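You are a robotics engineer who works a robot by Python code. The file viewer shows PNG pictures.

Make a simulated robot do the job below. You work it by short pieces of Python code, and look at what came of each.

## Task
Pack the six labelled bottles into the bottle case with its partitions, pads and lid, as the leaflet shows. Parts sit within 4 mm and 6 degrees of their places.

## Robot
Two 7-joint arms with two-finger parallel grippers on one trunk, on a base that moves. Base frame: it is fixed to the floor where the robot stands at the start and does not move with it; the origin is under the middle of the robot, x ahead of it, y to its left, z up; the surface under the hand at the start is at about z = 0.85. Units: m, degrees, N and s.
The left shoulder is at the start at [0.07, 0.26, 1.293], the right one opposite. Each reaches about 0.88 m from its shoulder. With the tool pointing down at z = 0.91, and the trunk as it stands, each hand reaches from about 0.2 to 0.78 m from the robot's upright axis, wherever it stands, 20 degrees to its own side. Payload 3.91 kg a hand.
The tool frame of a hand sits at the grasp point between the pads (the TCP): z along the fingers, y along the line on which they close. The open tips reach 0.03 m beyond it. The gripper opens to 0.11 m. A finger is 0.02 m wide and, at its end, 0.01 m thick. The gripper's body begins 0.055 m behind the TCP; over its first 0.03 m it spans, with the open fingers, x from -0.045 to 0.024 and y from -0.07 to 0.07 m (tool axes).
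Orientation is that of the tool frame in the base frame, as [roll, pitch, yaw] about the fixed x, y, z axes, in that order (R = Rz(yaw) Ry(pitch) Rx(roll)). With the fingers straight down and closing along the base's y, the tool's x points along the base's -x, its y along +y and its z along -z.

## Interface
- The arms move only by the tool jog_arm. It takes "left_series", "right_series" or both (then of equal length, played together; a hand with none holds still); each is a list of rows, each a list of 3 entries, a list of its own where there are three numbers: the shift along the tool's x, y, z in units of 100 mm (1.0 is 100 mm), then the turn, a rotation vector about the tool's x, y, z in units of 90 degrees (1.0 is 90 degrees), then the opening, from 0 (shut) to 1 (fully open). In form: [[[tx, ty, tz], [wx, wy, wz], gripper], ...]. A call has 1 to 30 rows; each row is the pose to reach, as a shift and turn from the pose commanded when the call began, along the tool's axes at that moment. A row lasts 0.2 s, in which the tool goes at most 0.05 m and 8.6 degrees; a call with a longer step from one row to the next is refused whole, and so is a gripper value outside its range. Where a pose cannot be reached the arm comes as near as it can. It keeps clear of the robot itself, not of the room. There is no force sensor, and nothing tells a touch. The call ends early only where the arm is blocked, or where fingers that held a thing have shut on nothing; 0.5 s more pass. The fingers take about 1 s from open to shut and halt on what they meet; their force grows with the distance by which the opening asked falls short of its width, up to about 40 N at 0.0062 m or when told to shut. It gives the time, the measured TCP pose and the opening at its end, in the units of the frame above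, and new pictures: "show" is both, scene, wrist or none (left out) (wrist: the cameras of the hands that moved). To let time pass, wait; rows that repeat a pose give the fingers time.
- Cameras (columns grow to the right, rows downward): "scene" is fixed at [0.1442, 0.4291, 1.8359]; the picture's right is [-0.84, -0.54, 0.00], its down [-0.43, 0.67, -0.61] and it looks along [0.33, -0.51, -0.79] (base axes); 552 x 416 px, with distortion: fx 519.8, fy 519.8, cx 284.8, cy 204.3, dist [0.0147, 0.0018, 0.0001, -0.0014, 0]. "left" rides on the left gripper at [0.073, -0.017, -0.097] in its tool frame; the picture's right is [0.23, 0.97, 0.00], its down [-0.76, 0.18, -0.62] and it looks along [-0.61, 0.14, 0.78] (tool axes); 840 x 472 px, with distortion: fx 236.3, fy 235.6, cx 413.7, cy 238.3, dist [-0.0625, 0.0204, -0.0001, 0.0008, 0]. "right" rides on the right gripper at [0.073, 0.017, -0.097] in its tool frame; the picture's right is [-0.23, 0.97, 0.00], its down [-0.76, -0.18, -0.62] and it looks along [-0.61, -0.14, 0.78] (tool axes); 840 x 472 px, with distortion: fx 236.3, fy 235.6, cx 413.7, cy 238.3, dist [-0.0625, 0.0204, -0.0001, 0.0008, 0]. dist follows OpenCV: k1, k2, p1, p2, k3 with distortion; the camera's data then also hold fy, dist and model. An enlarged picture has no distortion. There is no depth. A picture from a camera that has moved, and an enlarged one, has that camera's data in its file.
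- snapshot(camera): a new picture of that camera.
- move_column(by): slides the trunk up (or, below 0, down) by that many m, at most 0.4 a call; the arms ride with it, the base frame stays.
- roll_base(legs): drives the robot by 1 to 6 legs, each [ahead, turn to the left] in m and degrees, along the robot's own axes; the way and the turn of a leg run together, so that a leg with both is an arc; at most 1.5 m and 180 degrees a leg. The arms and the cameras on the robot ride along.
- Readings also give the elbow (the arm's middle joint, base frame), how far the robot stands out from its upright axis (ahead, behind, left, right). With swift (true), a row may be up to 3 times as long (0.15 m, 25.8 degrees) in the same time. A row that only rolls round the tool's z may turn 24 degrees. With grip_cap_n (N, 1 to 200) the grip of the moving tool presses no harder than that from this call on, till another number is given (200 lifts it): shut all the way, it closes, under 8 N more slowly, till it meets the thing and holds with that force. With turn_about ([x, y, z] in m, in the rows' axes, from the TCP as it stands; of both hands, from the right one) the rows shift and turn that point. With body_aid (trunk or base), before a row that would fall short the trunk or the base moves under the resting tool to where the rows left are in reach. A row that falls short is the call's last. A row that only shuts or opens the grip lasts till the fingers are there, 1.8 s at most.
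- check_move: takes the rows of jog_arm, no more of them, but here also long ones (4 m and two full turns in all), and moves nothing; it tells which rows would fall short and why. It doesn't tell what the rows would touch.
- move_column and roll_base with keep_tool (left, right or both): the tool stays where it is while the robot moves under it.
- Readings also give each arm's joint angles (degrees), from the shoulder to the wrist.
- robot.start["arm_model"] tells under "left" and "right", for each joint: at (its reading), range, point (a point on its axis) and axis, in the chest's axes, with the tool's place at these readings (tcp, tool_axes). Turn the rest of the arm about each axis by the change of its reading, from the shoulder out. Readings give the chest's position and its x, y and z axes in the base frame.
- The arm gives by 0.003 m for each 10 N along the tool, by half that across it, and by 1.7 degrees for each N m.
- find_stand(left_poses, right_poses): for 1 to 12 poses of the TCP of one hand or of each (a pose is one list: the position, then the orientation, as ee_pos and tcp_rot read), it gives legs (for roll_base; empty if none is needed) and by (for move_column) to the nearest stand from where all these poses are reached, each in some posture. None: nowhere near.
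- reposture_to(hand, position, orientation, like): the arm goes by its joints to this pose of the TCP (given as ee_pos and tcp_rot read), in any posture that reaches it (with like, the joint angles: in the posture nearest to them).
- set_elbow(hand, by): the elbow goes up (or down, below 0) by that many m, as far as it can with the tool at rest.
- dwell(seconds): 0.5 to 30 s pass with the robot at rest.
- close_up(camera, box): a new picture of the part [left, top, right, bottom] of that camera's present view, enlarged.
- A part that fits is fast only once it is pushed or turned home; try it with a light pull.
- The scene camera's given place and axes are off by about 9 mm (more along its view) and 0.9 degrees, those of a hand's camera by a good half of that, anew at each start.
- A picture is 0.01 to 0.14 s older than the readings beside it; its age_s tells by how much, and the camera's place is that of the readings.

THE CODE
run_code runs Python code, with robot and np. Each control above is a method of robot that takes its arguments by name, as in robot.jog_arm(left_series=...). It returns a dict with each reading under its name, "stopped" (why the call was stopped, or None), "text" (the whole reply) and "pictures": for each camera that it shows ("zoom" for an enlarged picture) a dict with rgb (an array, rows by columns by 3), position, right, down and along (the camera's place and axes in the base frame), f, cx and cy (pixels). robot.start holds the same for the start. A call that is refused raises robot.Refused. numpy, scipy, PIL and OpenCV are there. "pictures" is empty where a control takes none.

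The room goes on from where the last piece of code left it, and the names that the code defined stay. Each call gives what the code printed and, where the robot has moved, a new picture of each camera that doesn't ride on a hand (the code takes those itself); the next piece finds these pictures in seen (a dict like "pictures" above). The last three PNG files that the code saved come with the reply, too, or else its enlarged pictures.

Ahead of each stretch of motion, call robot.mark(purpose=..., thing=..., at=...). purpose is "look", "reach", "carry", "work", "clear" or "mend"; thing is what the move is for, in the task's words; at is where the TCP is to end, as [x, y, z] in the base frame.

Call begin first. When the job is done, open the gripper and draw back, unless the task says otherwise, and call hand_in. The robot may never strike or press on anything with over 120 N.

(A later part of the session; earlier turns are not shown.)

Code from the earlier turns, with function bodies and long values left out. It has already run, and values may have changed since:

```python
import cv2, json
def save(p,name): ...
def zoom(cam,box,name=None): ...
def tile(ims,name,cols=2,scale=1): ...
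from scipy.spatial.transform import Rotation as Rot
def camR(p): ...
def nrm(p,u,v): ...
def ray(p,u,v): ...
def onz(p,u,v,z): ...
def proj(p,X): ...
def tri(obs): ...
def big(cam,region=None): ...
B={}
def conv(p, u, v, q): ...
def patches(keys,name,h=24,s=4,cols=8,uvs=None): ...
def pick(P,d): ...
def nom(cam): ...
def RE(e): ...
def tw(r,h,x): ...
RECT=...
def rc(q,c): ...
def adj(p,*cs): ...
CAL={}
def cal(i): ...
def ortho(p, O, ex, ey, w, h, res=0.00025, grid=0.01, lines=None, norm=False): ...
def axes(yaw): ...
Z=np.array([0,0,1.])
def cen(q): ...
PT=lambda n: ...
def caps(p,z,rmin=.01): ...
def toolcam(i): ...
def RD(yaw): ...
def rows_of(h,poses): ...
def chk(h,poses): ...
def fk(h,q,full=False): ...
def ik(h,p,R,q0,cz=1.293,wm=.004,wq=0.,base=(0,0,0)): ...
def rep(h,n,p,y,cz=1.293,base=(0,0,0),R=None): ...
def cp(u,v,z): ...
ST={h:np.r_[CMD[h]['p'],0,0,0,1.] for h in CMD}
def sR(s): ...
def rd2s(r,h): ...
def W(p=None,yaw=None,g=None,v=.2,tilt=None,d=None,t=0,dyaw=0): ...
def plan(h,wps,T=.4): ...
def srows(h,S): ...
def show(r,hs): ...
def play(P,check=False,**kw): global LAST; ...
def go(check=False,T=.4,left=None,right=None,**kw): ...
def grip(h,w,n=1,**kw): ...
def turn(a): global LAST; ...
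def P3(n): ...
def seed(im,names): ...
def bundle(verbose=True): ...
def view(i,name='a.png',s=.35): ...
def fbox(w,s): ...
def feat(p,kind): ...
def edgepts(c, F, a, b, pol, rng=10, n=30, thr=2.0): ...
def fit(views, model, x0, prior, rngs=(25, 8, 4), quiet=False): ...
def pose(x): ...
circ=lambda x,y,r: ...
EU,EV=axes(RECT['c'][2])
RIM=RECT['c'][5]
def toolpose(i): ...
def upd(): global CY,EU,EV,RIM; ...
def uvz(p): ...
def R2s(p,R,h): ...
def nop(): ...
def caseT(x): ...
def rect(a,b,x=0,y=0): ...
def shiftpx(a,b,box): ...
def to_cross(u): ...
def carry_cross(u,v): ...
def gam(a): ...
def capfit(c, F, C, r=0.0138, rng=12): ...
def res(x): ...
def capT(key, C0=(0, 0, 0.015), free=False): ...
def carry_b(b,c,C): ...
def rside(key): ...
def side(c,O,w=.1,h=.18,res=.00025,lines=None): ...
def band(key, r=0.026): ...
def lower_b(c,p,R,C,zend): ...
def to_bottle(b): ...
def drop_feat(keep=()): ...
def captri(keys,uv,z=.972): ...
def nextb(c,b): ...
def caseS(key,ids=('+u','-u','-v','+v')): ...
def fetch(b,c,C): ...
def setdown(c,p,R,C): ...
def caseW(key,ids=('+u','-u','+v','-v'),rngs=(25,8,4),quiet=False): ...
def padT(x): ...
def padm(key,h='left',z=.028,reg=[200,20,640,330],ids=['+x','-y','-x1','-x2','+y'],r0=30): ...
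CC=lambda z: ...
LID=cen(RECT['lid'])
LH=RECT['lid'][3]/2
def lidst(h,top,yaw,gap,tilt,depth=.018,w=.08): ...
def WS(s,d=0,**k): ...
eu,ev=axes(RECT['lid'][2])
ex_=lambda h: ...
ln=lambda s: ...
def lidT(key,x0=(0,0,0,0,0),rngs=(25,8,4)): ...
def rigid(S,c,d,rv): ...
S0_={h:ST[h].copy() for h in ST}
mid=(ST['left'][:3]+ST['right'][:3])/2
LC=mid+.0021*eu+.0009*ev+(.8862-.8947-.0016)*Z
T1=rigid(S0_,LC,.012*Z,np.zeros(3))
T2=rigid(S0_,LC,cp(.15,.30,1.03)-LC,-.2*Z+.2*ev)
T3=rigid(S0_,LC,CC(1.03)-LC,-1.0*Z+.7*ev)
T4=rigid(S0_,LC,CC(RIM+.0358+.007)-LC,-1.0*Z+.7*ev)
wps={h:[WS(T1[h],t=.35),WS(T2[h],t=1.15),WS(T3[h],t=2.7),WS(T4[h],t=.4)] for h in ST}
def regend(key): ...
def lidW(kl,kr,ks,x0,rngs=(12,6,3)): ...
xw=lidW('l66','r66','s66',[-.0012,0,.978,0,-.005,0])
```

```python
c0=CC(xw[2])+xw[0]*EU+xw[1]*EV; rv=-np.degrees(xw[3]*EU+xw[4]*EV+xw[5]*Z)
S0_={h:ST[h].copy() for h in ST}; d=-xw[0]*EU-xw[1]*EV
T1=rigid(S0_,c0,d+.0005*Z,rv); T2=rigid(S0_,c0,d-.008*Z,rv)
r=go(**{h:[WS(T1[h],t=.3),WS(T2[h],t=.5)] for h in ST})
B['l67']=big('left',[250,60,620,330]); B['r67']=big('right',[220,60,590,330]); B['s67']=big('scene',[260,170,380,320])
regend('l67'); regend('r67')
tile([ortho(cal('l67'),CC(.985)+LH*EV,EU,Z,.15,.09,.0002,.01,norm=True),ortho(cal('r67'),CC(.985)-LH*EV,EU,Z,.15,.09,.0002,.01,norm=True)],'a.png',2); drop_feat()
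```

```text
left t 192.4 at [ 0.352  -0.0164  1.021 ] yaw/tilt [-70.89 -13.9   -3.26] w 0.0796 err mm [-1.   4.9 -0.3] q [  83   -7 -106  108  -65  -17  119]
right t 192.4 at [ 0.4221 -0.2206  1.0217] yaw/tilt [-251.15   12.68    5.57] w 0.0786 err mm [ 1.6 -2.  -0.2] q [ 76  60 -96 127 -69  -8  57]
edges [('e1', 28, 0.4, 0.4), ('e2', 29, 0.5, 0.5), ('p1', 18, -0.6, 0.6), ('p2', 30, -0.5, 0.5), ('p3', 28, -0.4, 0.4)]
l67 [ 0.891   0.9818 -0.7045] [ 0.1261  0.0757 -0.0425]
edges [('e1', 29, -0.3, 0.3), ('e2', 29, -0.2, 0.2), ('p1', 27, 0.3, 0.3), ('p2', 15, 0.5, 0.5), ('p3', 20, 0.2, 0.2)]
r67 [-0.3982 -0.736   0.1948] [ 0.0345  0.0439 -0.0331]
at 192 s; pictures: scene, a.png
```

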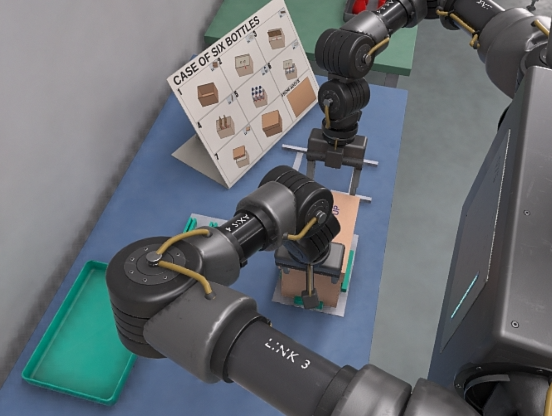

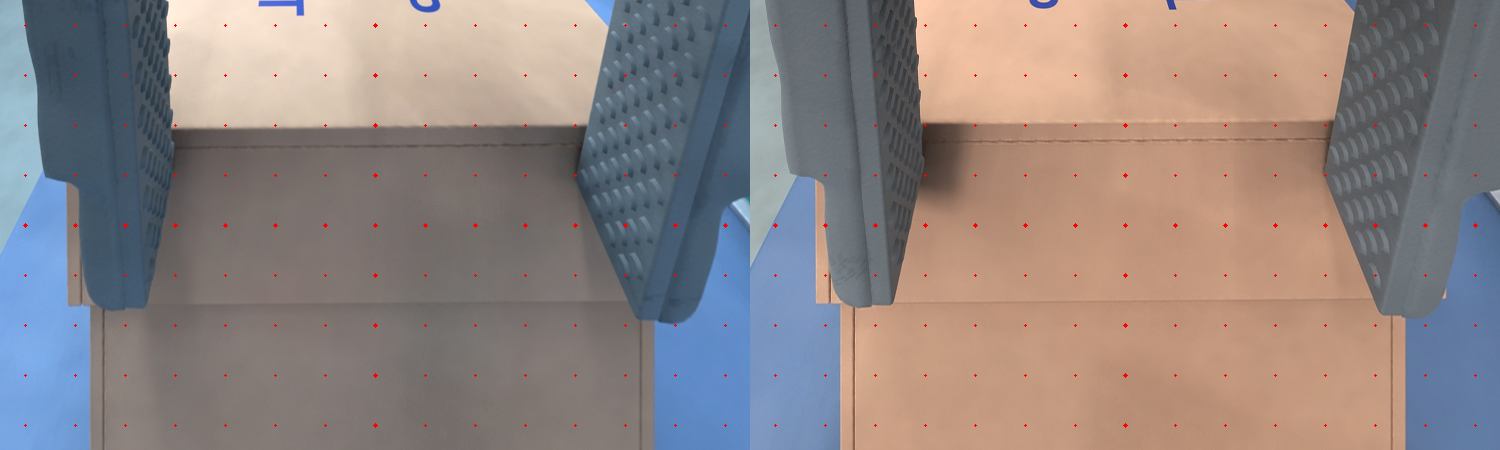

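```python
robot.mark(purpose='work',thing='lid',at=(ST['left'][:3]-.0275*Z).tolist())
r=go(**{h:[W(d=-.0004*EU-.004*Z,t=.2),W(d=-.0235*Z,t=.9)] for h in ST})
B['l68']=big('left',[220,60,640,330]); B['r68']=big('right',[200,60,620,330]); B['s68']=big('scene',[260,170,380,320])
regend('l68'); regend('r68')
tile([ortho(cal('l68'),CC(.96)+LH*EV,EU,Z,.15,.09,.0002,.01,norm=True),ortho(cal('r68'),CC(.96)-LH*EV,EU,Z,.15,.09,.0002,.01,norm=True)],'a.png',2)
xw=lidW('l68','r68','s68',[0,0,.945,0,0,0],(20,6,3)); drop_feat()
```

```text
left t 194.3 at [ 0.3512 -0.0171  0.993 ] yaw/tilt [-70.89 -13.9   -3.26] w 0.0796 err mm [-1.4  4.3 -0.8] q [  80   -8 -108  106  -62  -19  116]
right t 194.3 at [ 0.4231 -0.2224  0.9945] yaw/tilt [-251.15   12.68    5.57] w 0.0786 err mm [ 2.9 -3.7  0.1] q [ 72  59 -96 124 -66 -11  53]
edges [('e1', 21, 1.1, 1.1), ('e2', 22, 0.4, 0.4), ('p1', 18, -0.7, 0.7), ('p2', 30, -0.5, 0.5), ('p3', 28, -0.3, 0.3)]
l68 [-0.0507 -0.4631 -0.5756] [ 0.0624 -0.0314 -0.0671]
edges [('e1', 22, 1.1, 1.1), ('e2', 21, 2.6, 2.6), ('p1', 27, -0.5, 0.5), ('p2', 28, -0.4, 0.4), ('p3', 18, -0.2, 0.2)]
r68 [-0.2436 -1.0556  0.013 ] [-0.1159  0.0333  0.03  ]
edges [('ltop', 30, 0.4, 0.5), ('lside', 22, 0.3, 0.3), ('lup', 30, 0.3, 0.3), ('rtop', 30, 0.0, 0.2), ('rside', 17, 0.5, 0.5), ('rup', 30, -0.2, 0.2), ('s-u', 30, -0.8, 0.8), ('s-v', 30, -0.0, 0.0)]
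lid lower rim: u,v mm [ 0.29 -0.53] above rim -31.8 about u,v,z [-0.02  0.03 -0.02]
{(-1, -1): [0.3, -0.5, -31.7], (-1, 1): [0.3, -0.5, -31.8], (1, -1): [0.3, -0.6, -31.8], (1, 1): [0.3, -0.6, -31.9]}
at 194 s; pictures: scene, a.png
```

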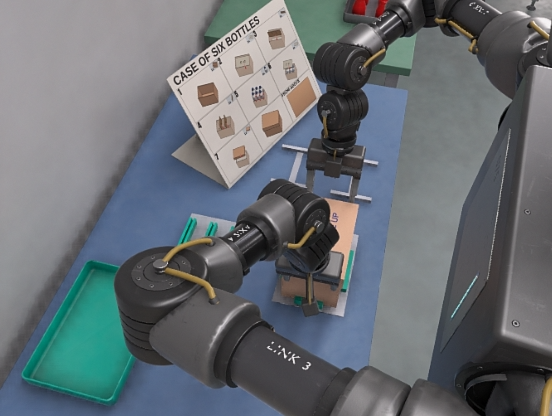

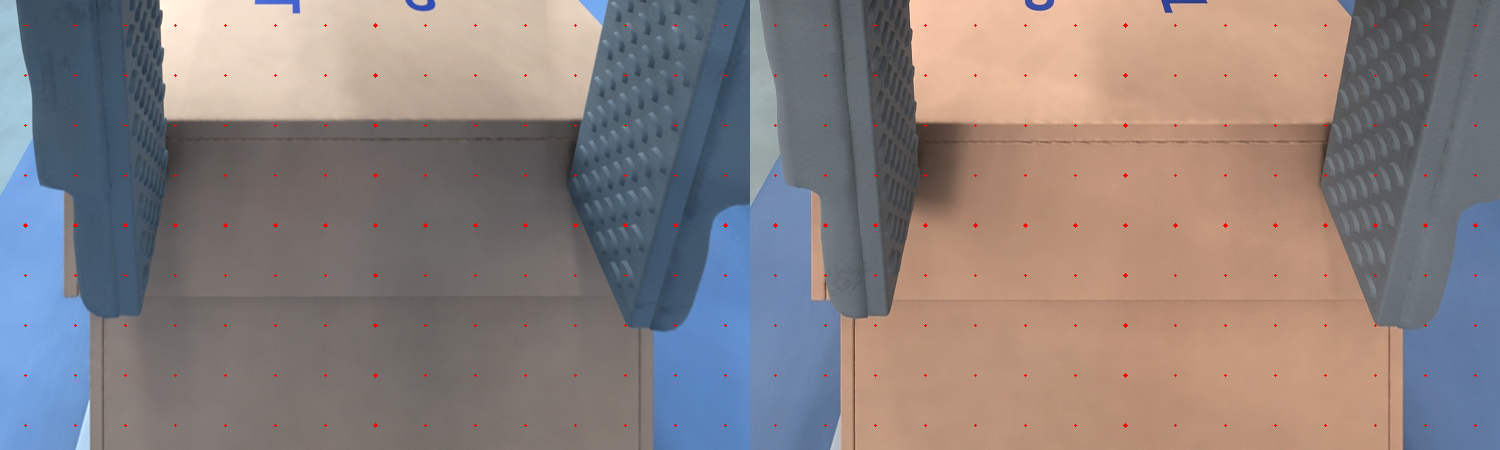

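```python
LT=xw[2]+.0358
wl=[W(d=.014*EV,t=.4),W(cp(.10,.36,1.06),tilt=[0,0],t=1.5)]
wr=[W(d=-.014*EV,t=.4),W(d=.04*Z,t=.4),W(CC(LT+.03+.014),tilt=[0,0],t=.8),W(CC(LT+.03+.003),t=.3),W(CC(LT+.03-.003),t=.4)]
go(True,left=wl,right=wr)
S=plan('right',wr); print([np.round(uvz(s[:3]+sR(s)@[-.0098,0,.03])[1:],4).tolist() for s in S])
```

```text
14 rows: every row is in reach
[[-0.089, 0.968], [-0.094, 0.968], [-0.0993, 0.9721], [-0.1013, 0.9855], [-0.0965, 1.0006], [-0.0787, 1.005], [-0.052, 1.0019], [-0.025, 0.9988], [-0.0011, 0.9953], [0.0103, 0.99], [0.0112, 0.9843], [0.0112, 0.9806], [0.0112, 0.9784], [0.0112, 0.9777]]
at 194 s; pictures: scene
```

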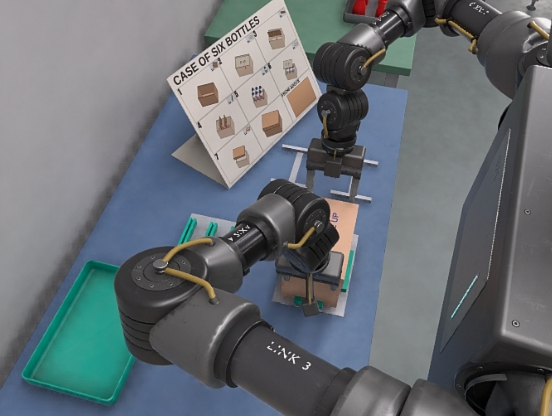

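```python
robot.mark(purpose='work',thing='lid',at=CC(LT+.027).tolist())
r=go(left=wl,right=wr)
robot.mark(purpose='clear',thing='lid',at=cp(.06,-.16,1.10).tolist())
wr=[W(d=.025*Z,v=.1),W(cp(.06,-.16,1.10))]
go(True,right=wr); r=go(right=wr)
B['s70']=big('scene'); B['r70']=big('right')
a,b,H=.0629,LH,.0358
def model(x):
    R=Rot.from_rotvec(x[3]*EU+x[4]*EV+x[5]*Z).as_matrix(); f=lambda u,v:CC(x[2])+x[0]*EU+x[1]*EV+R@(u*EU+v*EV)
    return {'+u':(f(a,-b),f(a,b),1),'+v':(f(a,b),f(-a,b),1),'-u':(f(-a,b),f(-a,-b),1),'-v':(f(-a,-b),f(a,-b),1)}
x=fit([(cal('s70'),feat(B['s70'],'red'),['+u','-u','+v','-v']),(cal('r70'),feat(B['r70'],'red'),['-v'])],model,[0,0,LT,0,0,0],[.01]*3+[.01,.01,.05],(15,6,3))
print('lid top u,v mm',x[:2]*1000,'over rim',(x[2]-RIM)*1000,np.degrees(x[3:]))
view('s70',s=.4); view('r70','b.png',s=.28)
```

```text
left t 197.4 at [0.3633 0.2534 1.0595] yaw/tilt [-71.    -0.32   0.31] w 0.0796 err mm [-0.3  0.5 -0.5] q [  96   25 -112  124  -70   -6  104]
right t 197.4 at [ 0.3876 -0.1182  1.0091] yaw/tilt [-250.8     0.13   -0.06] w 0.0786 err mm [1.  0.1 1.4] q [  88   27 -117  132  -69  -19   95]
8 rows: every row is in reach
right t 199.5 at [ 0.4948 -0.2499  1.1008] yaw/tilt [-250.8     0.22   -0.03] w 0.0786 err mm [0.  1.9 0.8] q [ 105   53 -116  122  -73    0   60]
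edges [('+u', 30, -0.8, 0.8), ('-u', 30, -0.7, 0.7), ('+v', 30, -0.1, 0.1), ('-v', 30, 0.0, 0.0), ('-v', 20, 0.0, 0.0)]
lid top u,v mm [ 0.1737 -0.713 ] over rim 3.3235971955504207 [ 0.016  -0.0523  0.0084]
at 200 s; pictures: scene, a.png, b.png
```

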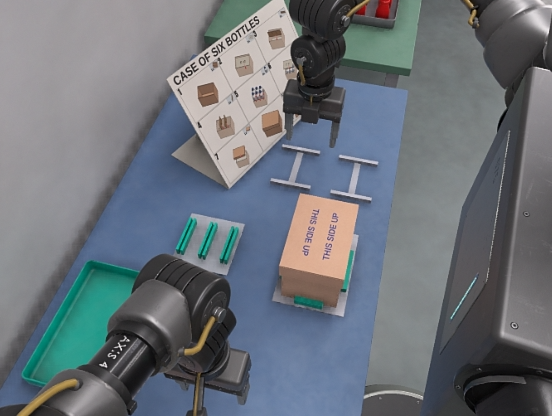

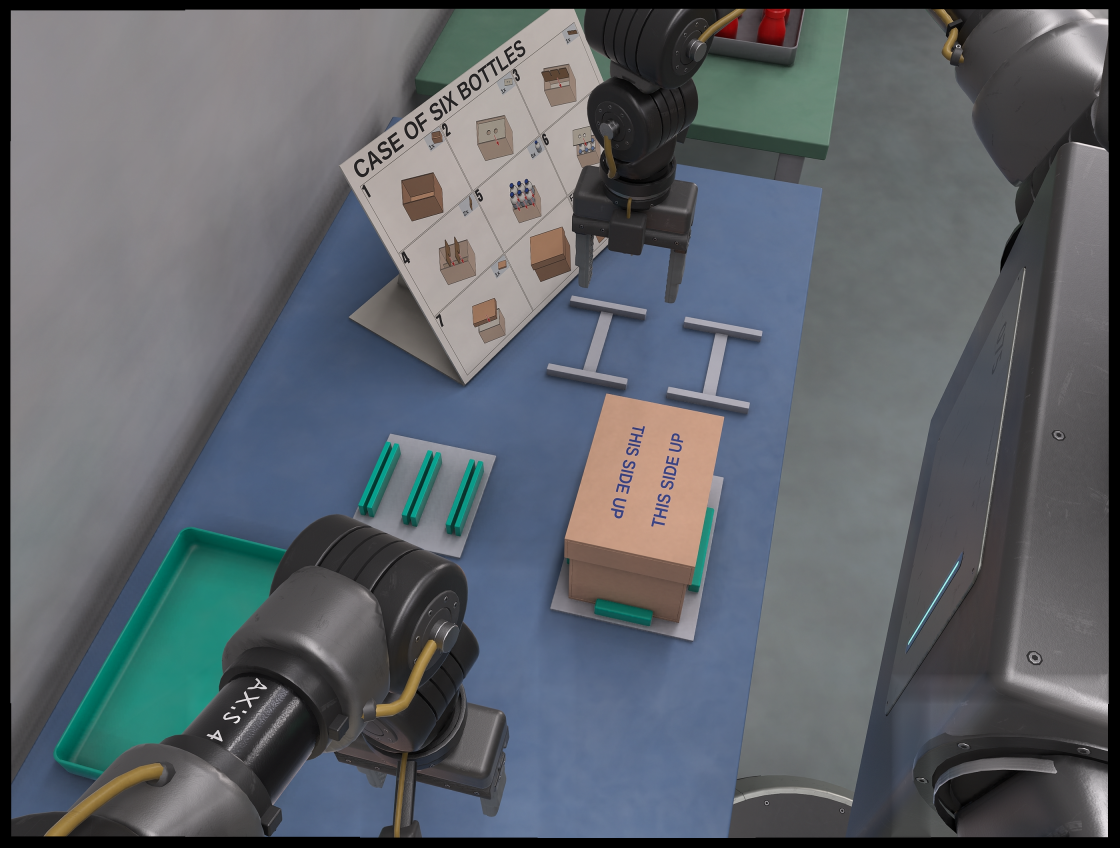

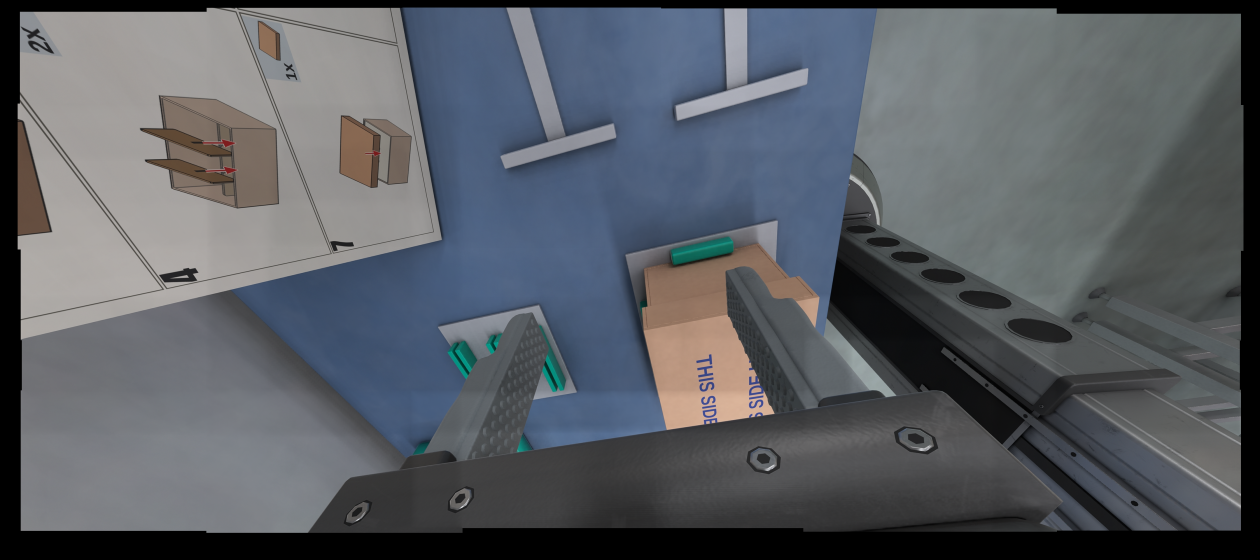

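Request:
hand_in()

```text
Handed in.
```

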